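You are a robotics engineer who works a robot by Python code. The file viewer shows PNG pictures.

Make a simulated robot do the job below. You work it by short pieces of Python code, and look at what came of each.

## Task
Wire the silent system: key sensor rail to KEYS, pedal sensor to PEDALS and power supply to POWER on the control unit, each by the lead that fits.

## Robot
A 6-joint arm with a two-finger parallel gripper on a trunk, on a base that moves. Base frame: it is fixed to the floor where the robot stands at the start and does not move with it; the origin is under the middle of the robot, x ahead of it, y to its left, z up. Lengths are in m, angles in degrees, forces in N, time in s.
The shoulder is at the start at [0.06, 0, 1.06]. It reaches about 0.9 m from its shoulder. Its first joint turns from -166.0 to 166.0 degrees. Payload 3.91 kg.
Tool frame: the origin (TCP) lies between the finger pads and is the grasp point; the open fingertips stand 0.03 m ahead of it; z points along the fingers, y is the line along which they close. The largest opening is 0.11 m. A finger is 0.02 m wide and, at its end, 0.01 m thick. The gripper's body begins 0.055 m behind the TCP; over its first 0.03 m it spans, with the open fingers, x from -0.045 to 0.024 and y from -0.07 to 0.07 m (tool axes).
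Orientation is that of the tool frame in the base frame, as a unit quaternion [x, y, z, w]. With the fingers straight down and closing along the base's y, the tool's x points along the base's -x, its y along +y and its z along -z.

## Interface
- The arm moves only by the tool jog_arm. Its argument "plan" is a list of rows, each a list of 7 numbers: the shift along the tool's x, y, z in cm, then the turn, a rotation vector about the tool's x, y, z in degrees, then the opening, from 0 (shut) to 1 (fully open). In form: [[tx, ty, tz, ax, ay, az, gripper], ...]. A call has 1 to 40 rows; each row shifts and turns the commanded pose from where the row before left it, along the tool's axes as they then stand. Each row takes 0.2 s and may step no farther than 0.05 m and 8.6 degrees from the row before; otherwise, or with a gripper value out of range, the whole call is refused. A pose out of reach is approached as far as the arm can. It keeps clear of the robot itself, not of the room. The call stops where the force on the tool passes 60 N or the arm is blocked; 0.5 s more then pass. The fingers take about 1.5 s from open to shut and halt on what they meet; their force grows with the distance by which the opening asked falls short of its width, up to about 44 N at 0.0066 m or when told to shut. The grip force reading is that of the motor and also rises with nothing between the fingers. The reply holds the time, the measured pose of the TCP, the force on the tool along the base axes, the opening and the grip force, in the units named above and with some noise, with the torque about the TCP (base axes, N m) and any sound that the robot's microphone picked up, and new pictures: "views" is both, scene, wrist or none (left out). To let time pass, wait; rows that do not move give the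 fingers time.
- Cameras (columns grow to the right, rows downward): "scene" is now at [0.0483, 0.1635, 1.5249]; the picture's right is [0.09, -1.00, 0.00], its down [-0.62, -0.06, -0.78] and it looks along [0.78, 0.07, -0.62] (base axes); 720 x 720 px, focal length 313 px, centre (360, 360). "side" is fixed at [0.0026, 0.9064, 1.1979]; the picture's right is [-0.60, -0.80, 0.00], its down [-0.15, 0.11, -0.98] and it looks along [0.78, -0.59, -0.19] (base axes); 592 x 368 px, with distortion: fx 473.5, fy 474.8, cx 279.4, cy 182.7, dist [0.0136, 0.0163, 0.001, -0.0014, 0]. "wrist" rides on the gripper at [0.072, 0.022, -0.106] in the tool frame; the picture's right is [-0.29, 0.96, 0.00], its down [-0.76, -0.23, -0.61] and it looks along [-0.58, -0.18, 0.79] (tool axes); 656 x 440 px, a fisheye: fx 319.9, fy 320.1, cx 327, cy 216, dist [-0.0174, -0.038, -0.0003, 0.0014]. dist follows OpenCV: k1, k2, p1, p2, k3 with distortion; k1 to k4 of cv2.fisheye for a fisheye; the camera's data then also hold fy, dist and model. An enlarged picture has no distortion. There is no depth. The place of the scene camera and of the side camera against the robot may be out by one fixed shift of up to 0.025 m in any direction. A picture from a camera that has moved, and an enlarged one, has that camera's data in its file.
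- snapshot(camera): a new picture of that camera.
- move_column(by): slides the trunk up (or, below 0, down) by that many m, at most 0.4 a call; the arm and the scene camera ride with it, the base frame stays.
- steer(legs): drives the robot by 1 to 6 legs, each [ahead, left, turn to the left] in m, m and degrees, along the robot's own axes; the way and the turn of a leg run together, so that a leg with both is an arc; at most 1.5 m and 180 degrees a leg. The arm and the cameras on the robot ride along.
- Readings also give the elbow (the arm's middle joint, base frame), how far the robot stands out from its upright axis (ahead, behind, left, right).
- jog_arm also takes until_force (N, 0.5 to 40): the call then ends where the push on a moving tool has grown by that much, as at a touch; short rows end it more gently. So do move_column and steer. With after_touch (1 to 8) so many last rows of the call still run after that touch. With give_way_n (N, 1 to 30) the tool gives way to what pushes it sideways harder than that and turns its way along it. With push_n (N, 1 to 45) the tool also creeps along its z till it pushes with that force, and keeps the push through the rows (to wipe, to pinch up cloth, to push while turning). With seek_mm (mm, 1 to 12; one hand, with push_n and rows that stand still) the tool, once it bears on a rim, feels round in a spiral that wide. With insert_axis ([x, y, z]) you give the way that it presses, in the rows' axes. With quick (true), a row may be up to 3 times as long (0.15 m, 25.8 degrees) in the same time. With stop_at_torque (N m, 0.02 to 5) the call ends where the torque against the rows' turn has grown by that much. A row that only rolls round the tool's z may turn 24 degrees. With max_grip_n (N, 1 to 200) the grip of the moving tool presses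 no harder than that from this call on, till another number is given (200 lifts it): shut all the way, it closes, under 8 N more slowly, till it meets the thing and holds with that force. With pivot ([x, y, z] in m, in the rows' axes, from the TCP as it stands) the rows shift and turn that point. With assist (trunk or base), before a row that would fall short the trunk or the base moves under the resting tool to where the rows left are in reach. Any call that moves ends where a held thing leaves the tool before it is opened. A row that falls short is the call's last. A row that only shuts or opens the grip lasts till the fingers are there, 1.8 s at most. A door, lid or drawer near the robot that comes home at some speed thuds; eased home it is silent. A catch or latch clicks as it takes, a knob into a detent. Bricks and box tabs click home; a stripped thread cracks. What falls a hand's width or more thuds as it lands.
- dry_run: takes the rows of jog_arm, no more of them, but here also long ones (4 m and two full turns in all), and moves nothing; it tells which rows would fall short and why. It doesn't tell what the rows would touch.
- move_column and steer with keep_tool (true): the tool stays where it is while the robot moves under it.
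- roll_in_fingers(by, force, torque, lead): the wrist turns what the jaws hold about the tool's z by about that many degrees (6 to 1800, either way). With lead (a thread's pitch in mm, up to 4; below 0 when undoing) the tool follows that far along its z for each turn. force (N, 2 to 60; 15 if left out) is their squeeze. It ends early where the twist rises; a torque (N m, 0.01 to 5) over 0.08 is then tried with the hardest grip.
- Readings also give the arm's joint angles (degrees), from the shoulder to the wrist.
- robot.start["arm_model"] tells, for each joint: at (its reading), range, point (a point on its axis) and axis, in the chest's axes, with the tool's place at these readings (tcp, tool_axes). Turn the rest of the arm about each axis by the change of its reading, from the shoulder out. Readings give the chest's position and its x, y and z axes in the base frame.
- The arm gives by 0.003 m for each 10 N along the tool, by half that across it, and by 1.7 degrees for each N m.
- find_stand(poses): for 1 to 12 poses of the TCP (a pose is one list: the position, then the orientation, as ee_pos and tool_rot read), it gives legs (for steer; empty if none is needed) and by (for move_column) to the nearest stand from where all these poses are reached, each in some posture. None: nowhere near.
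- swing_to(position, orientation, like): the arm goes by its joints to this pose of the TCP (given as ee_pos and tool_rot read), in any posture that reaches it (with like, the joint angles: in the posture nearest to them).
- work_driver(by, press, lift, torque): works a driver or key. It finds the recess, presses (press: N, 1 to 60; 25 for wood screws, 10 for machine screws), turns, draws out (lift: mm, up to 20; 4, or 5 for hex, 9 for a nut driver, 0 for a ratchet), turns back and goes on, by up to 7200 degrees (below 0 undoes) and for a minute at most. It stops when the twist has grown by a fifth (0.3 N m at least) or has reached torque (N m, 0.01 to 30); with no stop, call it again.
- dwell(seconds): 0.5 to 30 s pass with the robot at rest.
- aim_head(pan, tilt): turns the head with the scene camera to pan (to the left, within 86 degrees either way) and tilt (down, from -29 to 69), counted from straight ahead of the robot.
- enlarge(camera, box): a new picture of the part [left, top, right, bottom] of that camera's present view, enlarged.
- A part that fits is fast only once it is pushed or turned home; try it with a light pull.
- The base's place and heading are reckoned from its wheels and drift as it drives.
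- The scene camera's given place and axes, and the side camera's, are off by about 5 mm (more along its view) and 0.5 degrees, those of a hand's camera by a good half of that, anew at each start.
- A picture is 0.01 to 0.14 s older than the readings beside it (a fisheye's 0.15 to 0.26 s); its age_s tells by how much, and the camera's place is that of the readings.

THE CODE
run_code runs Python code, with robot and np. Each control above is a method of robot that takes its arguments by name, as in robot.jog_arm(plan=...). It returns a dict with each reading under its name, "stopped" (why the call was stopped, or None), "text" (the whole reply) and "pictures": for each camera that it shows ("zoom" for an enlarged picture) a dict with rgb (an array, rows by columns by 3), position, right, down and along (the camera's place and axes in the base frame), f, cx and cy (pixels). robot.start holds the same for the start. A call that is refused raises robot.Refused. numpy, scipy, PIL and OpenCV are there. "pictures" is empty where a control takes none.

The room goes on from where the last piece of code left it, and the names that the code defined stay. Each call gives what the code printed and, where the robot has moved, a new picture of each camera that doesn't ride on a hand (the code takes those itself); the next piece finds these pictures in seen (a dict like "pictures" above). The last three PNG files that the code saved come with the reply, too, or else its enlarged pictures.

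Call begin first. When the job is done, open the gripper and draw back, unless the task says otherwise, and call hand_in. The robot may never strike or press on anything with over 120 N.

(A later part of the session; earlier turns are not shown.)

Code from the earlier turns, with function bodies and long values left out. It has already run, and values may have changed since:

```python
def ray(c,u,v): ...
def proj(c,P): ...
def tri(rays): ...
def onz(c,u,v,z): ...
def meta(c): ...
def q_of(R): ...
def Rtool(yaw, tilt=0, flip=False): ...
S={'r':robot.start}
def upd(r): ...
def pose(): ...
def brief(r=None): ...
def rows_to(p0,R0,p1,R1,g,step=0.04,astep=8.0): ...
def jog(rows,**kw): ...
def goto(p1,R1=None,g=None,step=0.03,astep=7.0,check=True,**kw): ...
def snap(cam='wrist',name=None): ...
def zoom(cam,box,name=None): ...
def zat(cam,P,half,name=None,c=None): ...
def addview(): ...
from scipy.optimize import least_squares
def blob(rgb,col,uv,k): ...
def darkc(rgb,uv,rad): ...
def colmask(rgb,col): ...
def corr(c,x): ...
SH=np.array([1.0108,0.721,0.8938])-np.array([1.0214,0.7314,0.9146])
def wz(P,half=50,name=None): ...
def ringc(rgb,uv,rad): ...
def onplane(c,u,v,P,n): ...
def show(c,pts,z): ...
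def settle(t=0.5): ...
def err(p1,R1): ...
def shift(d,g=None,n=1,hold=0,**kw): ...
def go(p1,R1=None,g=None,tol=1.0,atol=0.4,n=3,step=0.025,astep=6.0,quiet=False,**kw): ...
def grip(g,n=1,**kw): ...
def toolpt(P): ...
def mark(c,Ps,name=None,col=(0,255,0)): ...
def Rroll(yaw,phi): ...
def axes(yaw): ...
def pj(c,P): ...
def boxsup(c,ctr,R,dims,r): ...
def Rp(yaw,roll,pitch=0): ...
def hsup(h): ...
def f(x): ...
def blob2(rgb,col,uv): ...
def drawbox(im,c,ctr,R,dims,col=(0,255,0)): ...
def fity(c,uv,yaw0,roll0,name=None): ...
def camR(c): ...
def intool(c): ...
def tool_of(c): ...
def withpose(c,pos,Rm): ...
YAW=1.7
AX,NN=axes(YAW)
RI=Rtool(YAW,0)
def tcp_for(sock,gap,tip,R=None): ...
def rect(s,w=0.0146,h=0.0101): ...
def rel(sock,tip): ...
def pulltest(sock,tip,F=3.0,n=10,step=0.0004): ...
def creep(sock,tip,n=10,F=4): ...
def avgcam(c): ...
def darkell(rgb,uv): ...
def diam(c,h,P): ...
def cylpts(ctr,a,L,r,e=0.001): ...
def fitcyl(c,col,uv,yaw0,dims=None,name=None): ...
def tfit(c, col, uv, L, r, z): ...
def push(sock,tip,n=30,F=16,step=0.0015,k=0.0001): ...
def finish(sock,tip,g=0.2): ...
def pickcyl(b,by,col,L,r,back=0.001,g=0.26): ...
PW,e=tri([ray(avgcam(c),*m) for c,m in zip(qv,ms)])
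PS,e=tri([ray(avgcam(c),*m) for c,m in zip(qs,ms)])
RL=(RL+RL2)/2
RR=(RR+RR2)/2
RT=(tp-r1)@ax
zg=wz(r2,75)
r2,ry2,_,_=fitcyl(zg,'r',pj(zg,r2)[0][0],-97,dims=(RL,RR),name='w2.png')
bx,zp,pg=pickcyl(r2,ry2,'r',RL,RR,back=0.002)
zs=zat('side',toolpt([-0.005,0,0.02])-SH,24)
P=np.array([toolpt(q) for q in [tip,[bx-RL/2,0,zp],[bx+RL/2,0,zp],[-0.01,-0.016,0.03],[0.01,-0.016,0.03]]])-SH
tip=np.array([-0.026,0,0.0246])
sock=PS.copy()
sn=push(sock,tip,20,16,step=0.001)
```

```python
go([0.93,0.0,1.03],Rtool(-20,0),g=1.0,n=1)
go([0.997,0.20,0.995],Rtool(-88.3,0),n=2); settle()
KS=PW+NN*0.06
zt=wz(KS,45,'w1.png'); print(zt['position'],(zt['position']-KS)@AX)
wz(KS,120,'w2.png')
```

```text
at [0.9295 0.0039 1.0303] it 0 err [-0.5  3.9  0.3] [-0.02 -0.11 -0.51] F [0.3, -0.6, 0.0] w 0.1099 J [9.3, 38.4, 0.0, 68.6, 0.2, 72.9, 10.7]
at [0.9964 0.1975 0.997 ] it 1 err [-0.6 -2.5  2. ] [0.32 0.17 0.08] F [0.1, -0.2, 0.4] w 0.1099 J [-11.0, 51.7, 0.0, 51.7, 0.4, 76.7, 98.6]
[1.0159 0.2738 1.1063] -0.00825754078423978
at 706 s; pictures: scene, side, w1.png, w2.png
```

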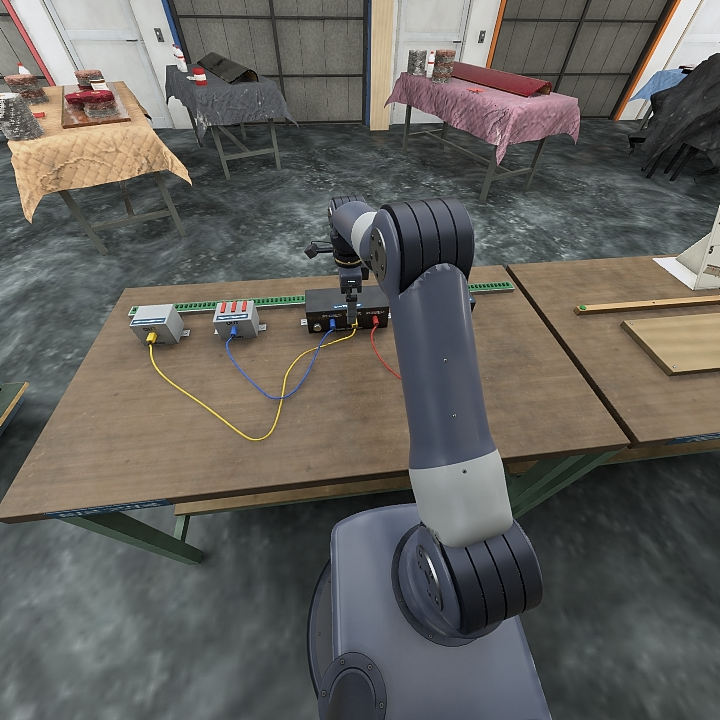

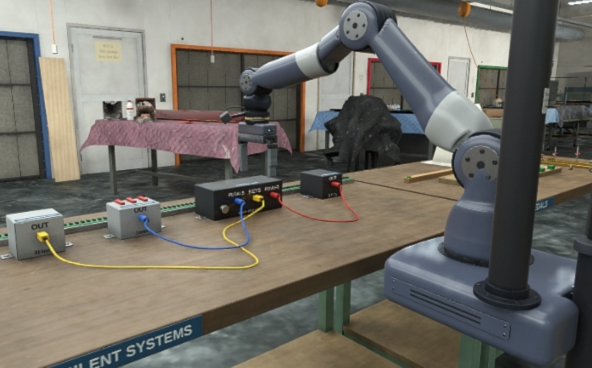

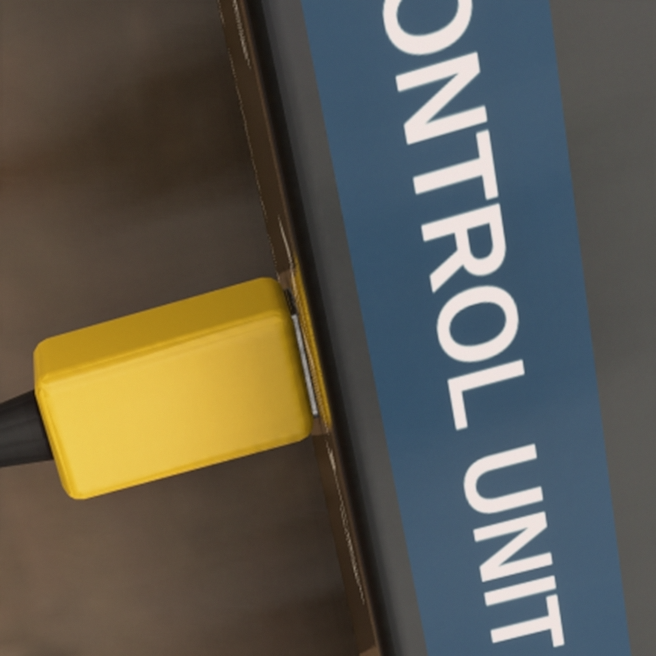

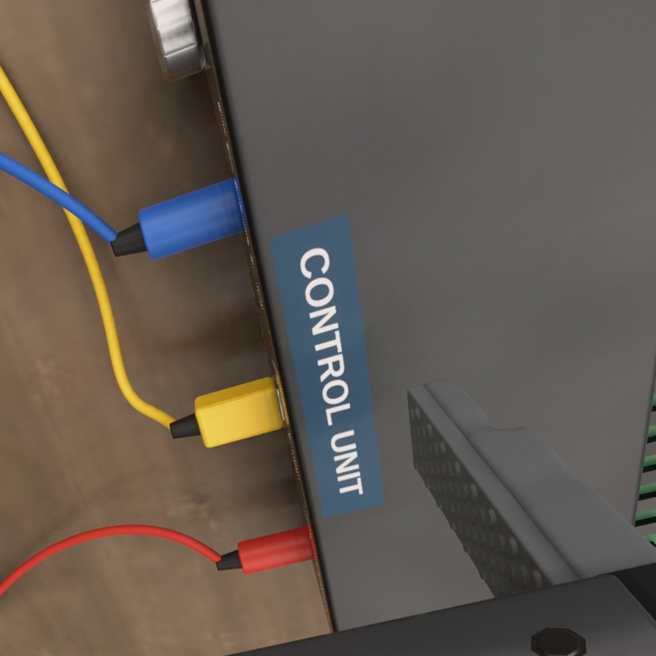

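```python
sock=KS.copy(); sock[2]=0.8946
go([0.97,0.186,0.995],Rtool(-40,0),g=0.3,n=1)
go(sock-AX*0.035+[0,0,0.07],RI,g=0.28,n=2); settle()
zq=wz(sock-AX*0.015,55); zq['rd']=pose(); za_=avgcam(zq)
h=hsup(blob2(zq['rgb'],'y',pj(zq,sock-AX*0.015)[0][0]))
s=least_squares(lambda x:boxsup(za_,sock-AX*0.015+AX*x[0]+NN*x[1],Rp(YAW,0),[0.028,0.015,0.013],0.0018)-h,[0,0],x_scale=0.001,loss='soft_l1'); print(s.x,s.fun.std())
sock=sock+NN*s.x[1]*0.6
tip=np.array([-0.029,0,0.0246])
go(sock-AX*0.018+[0,0,0.045],RI,n=2,step=0.008)
go(sock-AX*0.018+[0,0,0.0246],RI,n=3,step=0.005,tol=0.8)
wz(toolpt([-0.005,0,0.025]),60,'w1.png'); print(S['r']['wrist_force'])
```

```text
at [0.9698 0.187  0.9927] it 0 err [-0.2  1.  -2.3] [-0.32  0.12  0.12] F [-0.1, 0.3, -0.1] w 0.0333 J [-10.5, 47.2, 0.0, 60.4, -0.2, 72.5, 49.9]
at [0.9925 0.185  0.9642] it 1 err [ 0.7  0.3 -0.4] [-0.11 -0.23 -0.1 ] F [0.8, -0.2, 0.1] w 0.0308 J [-9.8, 52.2, 0.0, 56.5, -0.1, 71.0, 7.8]
[ 0.0017 -0.0005] 1.0295787014504514
at [1.0089 0.1846 0.9391] it 1 err [ 0.1 -0.3 -0.5] [-0.11 -0.12  0.36] F [-0.4, -0.8, -0.3] w 0.0308 J [-9.7, 56.6, 0.0, 52.6, -0.2, 70.7, 7.2]
at [1.0099 0.186  0.9207] it 2 err [1.1 1.1 1.5] [ 0.23  0.   -0.1 ] F [-0.7, -0.1, -0.2] w 0.0308 J [-9.6, 58.5, 0.0, 52.7, 0.3, 68.8, 7.4]
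[-0.7, -0.1, -0.2]
at 716 s; pictures: scene, side, w1.png
```

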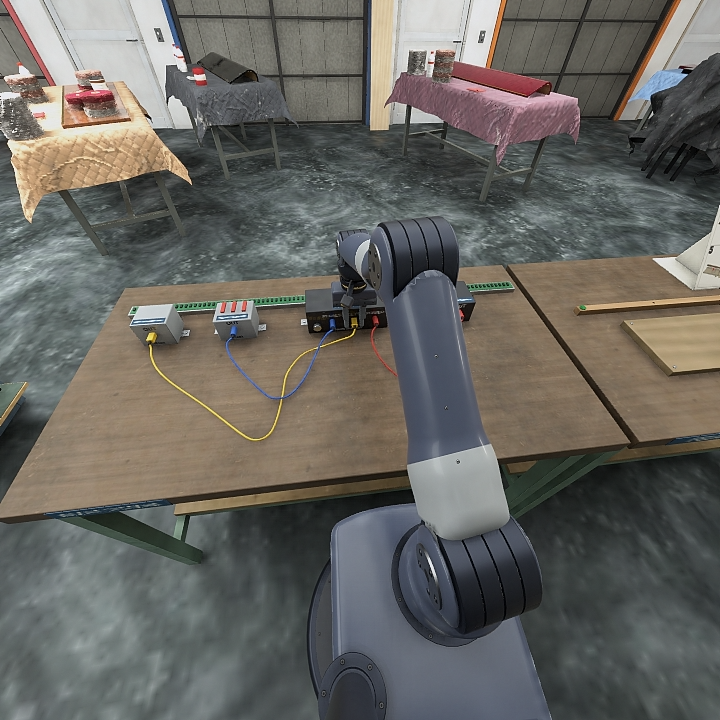

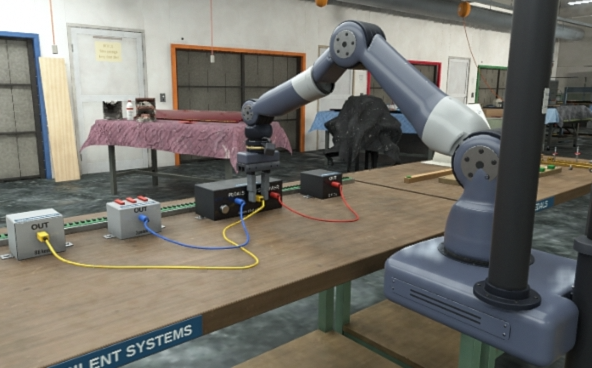

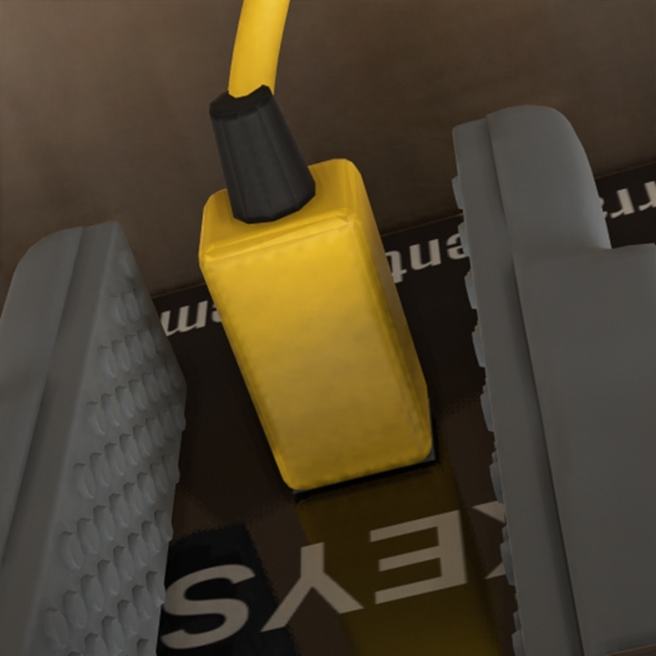

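```python
grip(0.0,max_grip_n=10); grip(0.0,n=3,max_grip_n=200); print(rel(sock,tip))
push(sock,tip,12,17,step=0.001)
wz(toolpt([-0.015,0,0.025]),50,'w2.png')
finish(sock,tip,g=0.24)
go([0.96,0.19,1.0],Rtool(-40,0),g=1.0,n=1)
go([0.997,0.20,0.995],Rtool(-88.3,0),n=2); settle()
zt=wz(KS,45,'w3.png')
```

```text
grip 0.0143 11.3 [0.7, -2.3, 0.4] [1.0082, 0.1847, 0.92]
grip 0.0138 43.9 [0.5, -3.0, -0.3] [1.0083, 0.1845, 0.92]
[10.5 -0.3  0.8]
[10.5 -0.4  0.8] [-2.55 -2.28  0.3 ] [-0.07, 0.05, -0.09] None None
[10.4 -0.3  0.7] [-3.73 -2.21  0.34] [-0.11, 0.08, -0.09] None None
[10.5 -0.4  0.7] [-5.04 -2.19  0.76] [-0.06, 0.09, -0.09] None None
[10.4 -0.3  0.7] [-7.12 -1.98  1.37] [-0.04, 0.15, -0.04] None None
[12.1  0.4  0.8] [-8.48 -1.72  1.91] [-0.06, 0.22, -0.02] None None
[12.1  0.4  0.8] [-11.74  -1.96   2.1 ] [-0.05, 0.19, -0.04] None None
[12.2  0.3  0.7] [-16.03   0.26   2.15] [-0.01, 0.27, 0.04] None None
[12.2  0.3  0.7] [-16.15   0.52   2.67] [-0.03, 0.27, 0.02] None None
[12.3  0.3  0.7] [-18.36   0.61   0.57] [0.02, 0.37, 0.07] None None
[12.3  0.3  0.7] [-18.21   0.52   0.66] None
[12.3  0.3  0.8] [-13.4    0.37   0.32] None
[12.3  0.3  0.7] [-10.77   0.19  -0.43] None
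[12.3  0.3  0.9] [-9.19  0.66 -0.42] None
[12.3  0.2  0.9] [-7.02  0.02  1.09] None
[12.4  0.2  0.9] [-4.99  0.17  0.52] None
[12.2  0.3  0.8] [-4.43 -0.01  0.75] None
[12.3  0.3  0.8] [-2.29  0.45  0.11] None
[12.2  0.2  0.8] [ 0.67  2.41 -2.59] None
[12.2  0.2  0.8] [ 1.32  1.46 -2.95] None
[12.2  0.2  0.9] [2.74 1.17 0.25] None
holds True
grip 0.0268 0.1 [-0.2, 0.3, -0.1] [1.0102, 0.1839, 0.9212]
at [1.0056 0.1843 0.952 ] it 0 err [0.4 0.5 0.8] [0. 0. 0.] F [-0.8, 0.8, 0.3] w 0.0268 J [-9.4, 55.4, 0.0, 52.9, 0.3, 71.8, 7.2]
at [0.9708 0.1841 0.9679] it 0 err [-1.   0.3 -1.7] [ 0.12 -0.23  0.02] F [-0.5, -0.1, -0.8] w 0.0547 J [-10.0, 48.8, 0.0, 62.4, 0.1, 68.4, 7.8]
at [0.9604 0.1873 1.0003] it 0 err [ 0.4 -2.7  0.3] [-0.22  0.08 -0.24] F [-0.1, -0.1, 0.3] w 0.1099 J [-10.8, 45.5, 0.0, 62.2, -0.3, 72.4, 50.6]
at [0.9968 0.2001 0.9952] it 1 err [-0.2  0.1  0.2] [-0.    0.16  0.41] F [-0.4, 0.2, 0.3] w 0.1099 J [-11.3, 51.8, 0.0, 51.7, 0.0, 76.5, 98.7]
at 745 s; pictures: scene, side, w2.png, w1.png, w3.png
```

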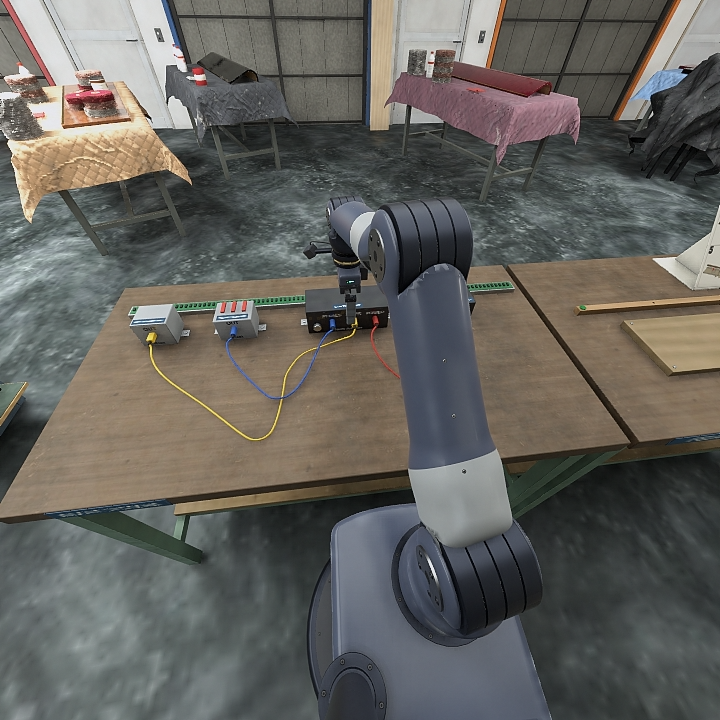

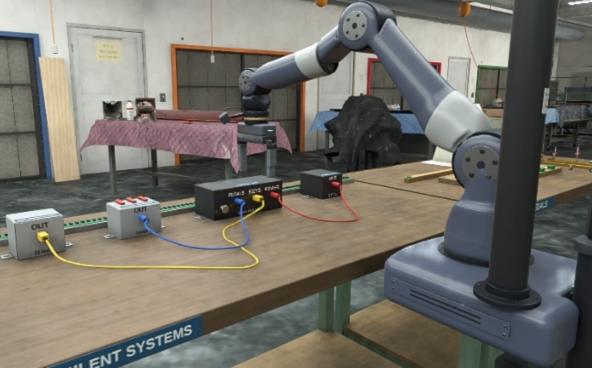

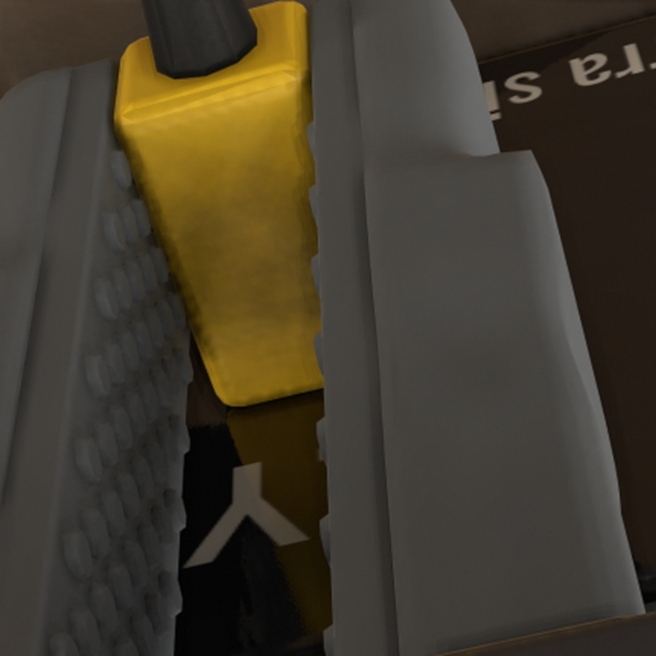

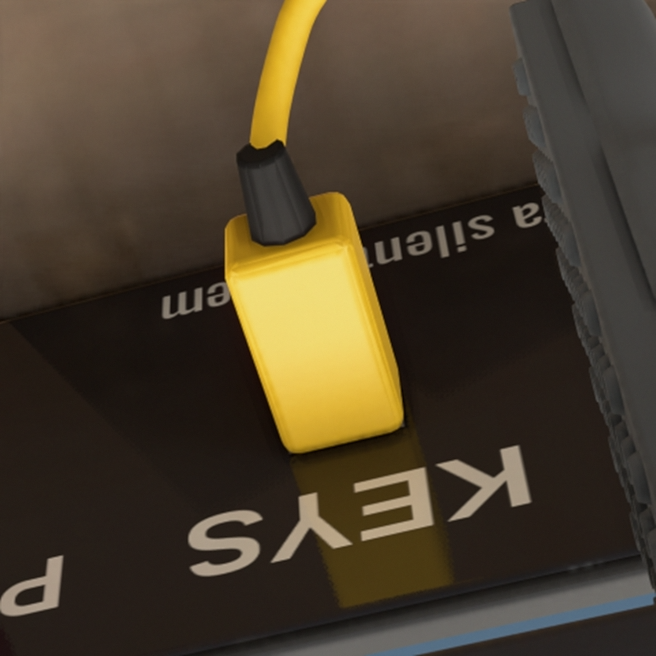

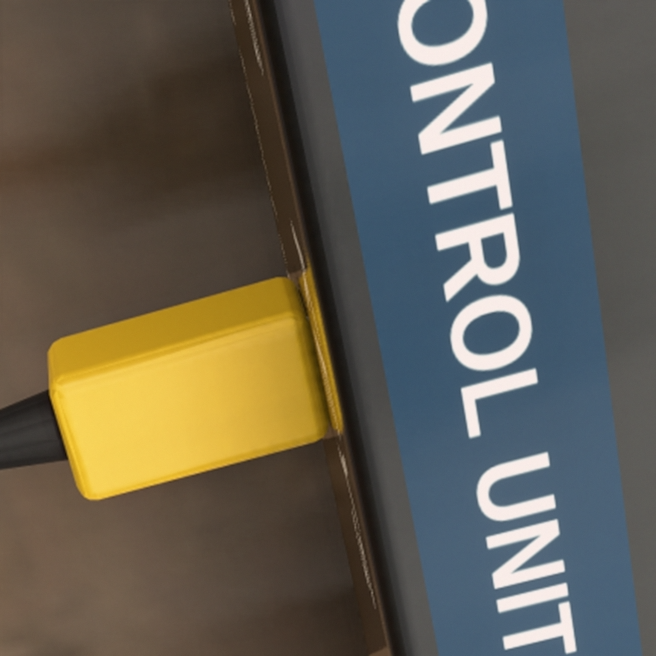

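```python
go([0.93,0.15,1.08],Rtool(-45,0),g=1.0,n=1)
go([0.72,-0.08,1.18],Rtool(0,0),g=1.0,n=1)
r=upd(robot.steer(legs=[[-0.2,0,0]])); r=settle(2.0); print(r['ee_pos'],r['grip_width'],r.get('heard'))
zoom('side',[0,180,180,285],'s0.png'); zoom('side',[185,160,365,270],'s1.png')
c=snap('scene'); uv=proj(c,np.array([[1.02,0.80,0.95],[0.70,-0.18,0.85]])-SH); print(uv)
zoom('scene',[uv[0,0]-20,uv[0,1]-50,uv[1,0]+20,uv[1,1]+40],'a.png')
```

```text
at [0.9286 0.1495 1.08  ] it 0 err [-1.4 -0.5  0. ] [ 0.34 -0.39 -0.28] F [0.4, -0.1, 0.8] w 0.1099 J [-7.0, 35.2, 0.0, 64.8, 0.2, 79.4, 51.7]
at [ 0.7213 -0.0788  1.1805] it 0 err [1.3 1.2 0.5] [-0.23 -0.23 -0.23] F [-1.0, 0.5, 0.6] w 0.1099 J [28.7, 6.2, 0.0, 85.5, -0.2, 87.9, -28.9]
[0.52, -0.0757, 1.1799] 0.1099 None
[[138.1475 271.6885]
 [493.1681 353.9491]]
at 755 s; pictures: scene, side, s0.png, s1.png, a.png
```

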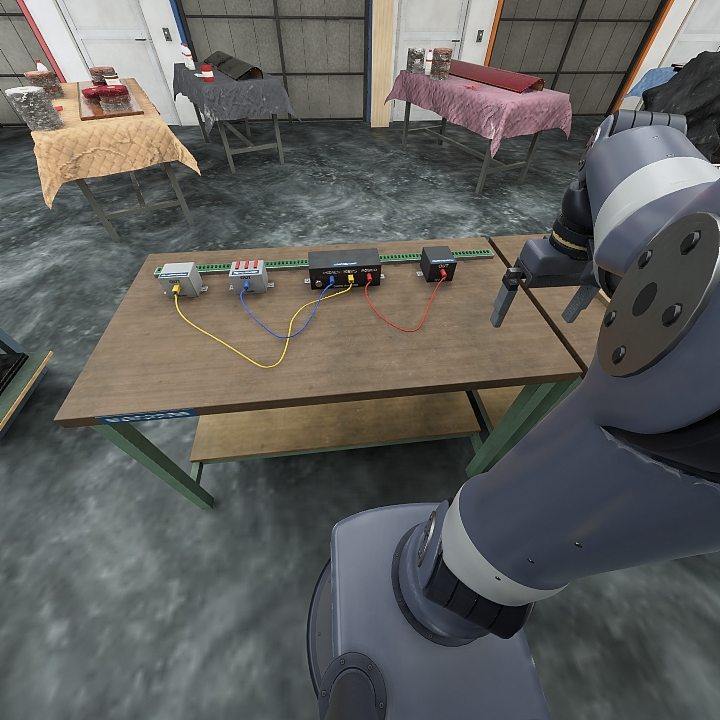

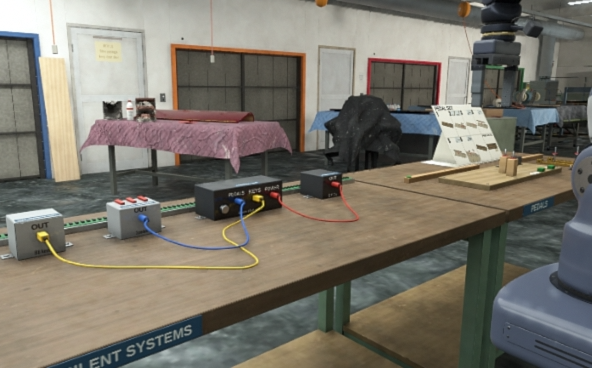

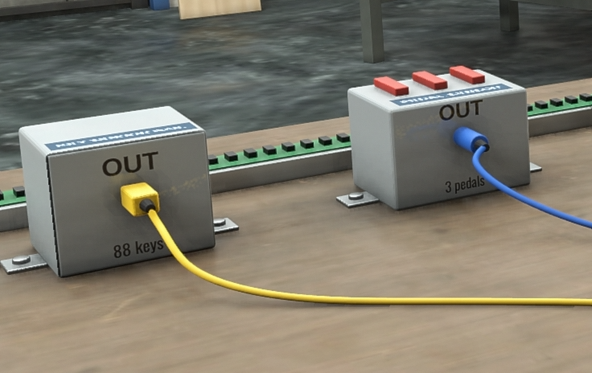

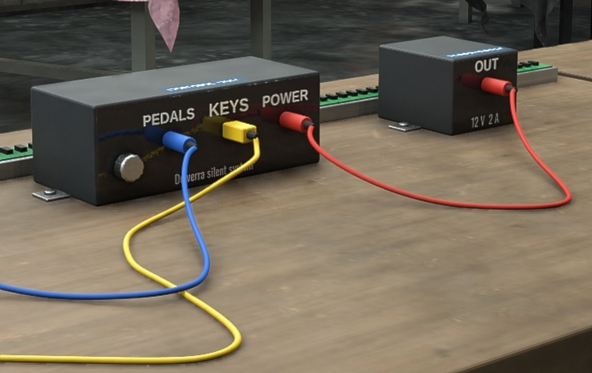

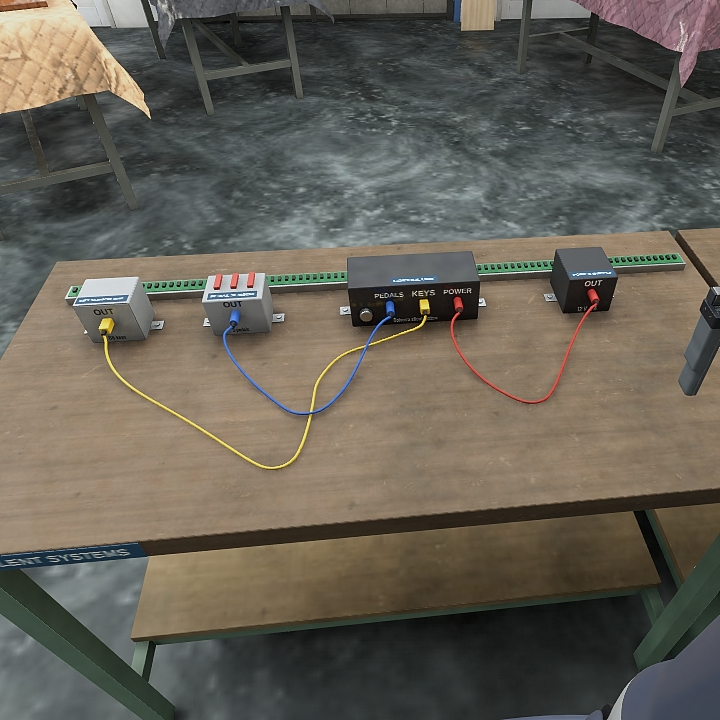

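Request:
hand_in()

```text
Handed in.
```

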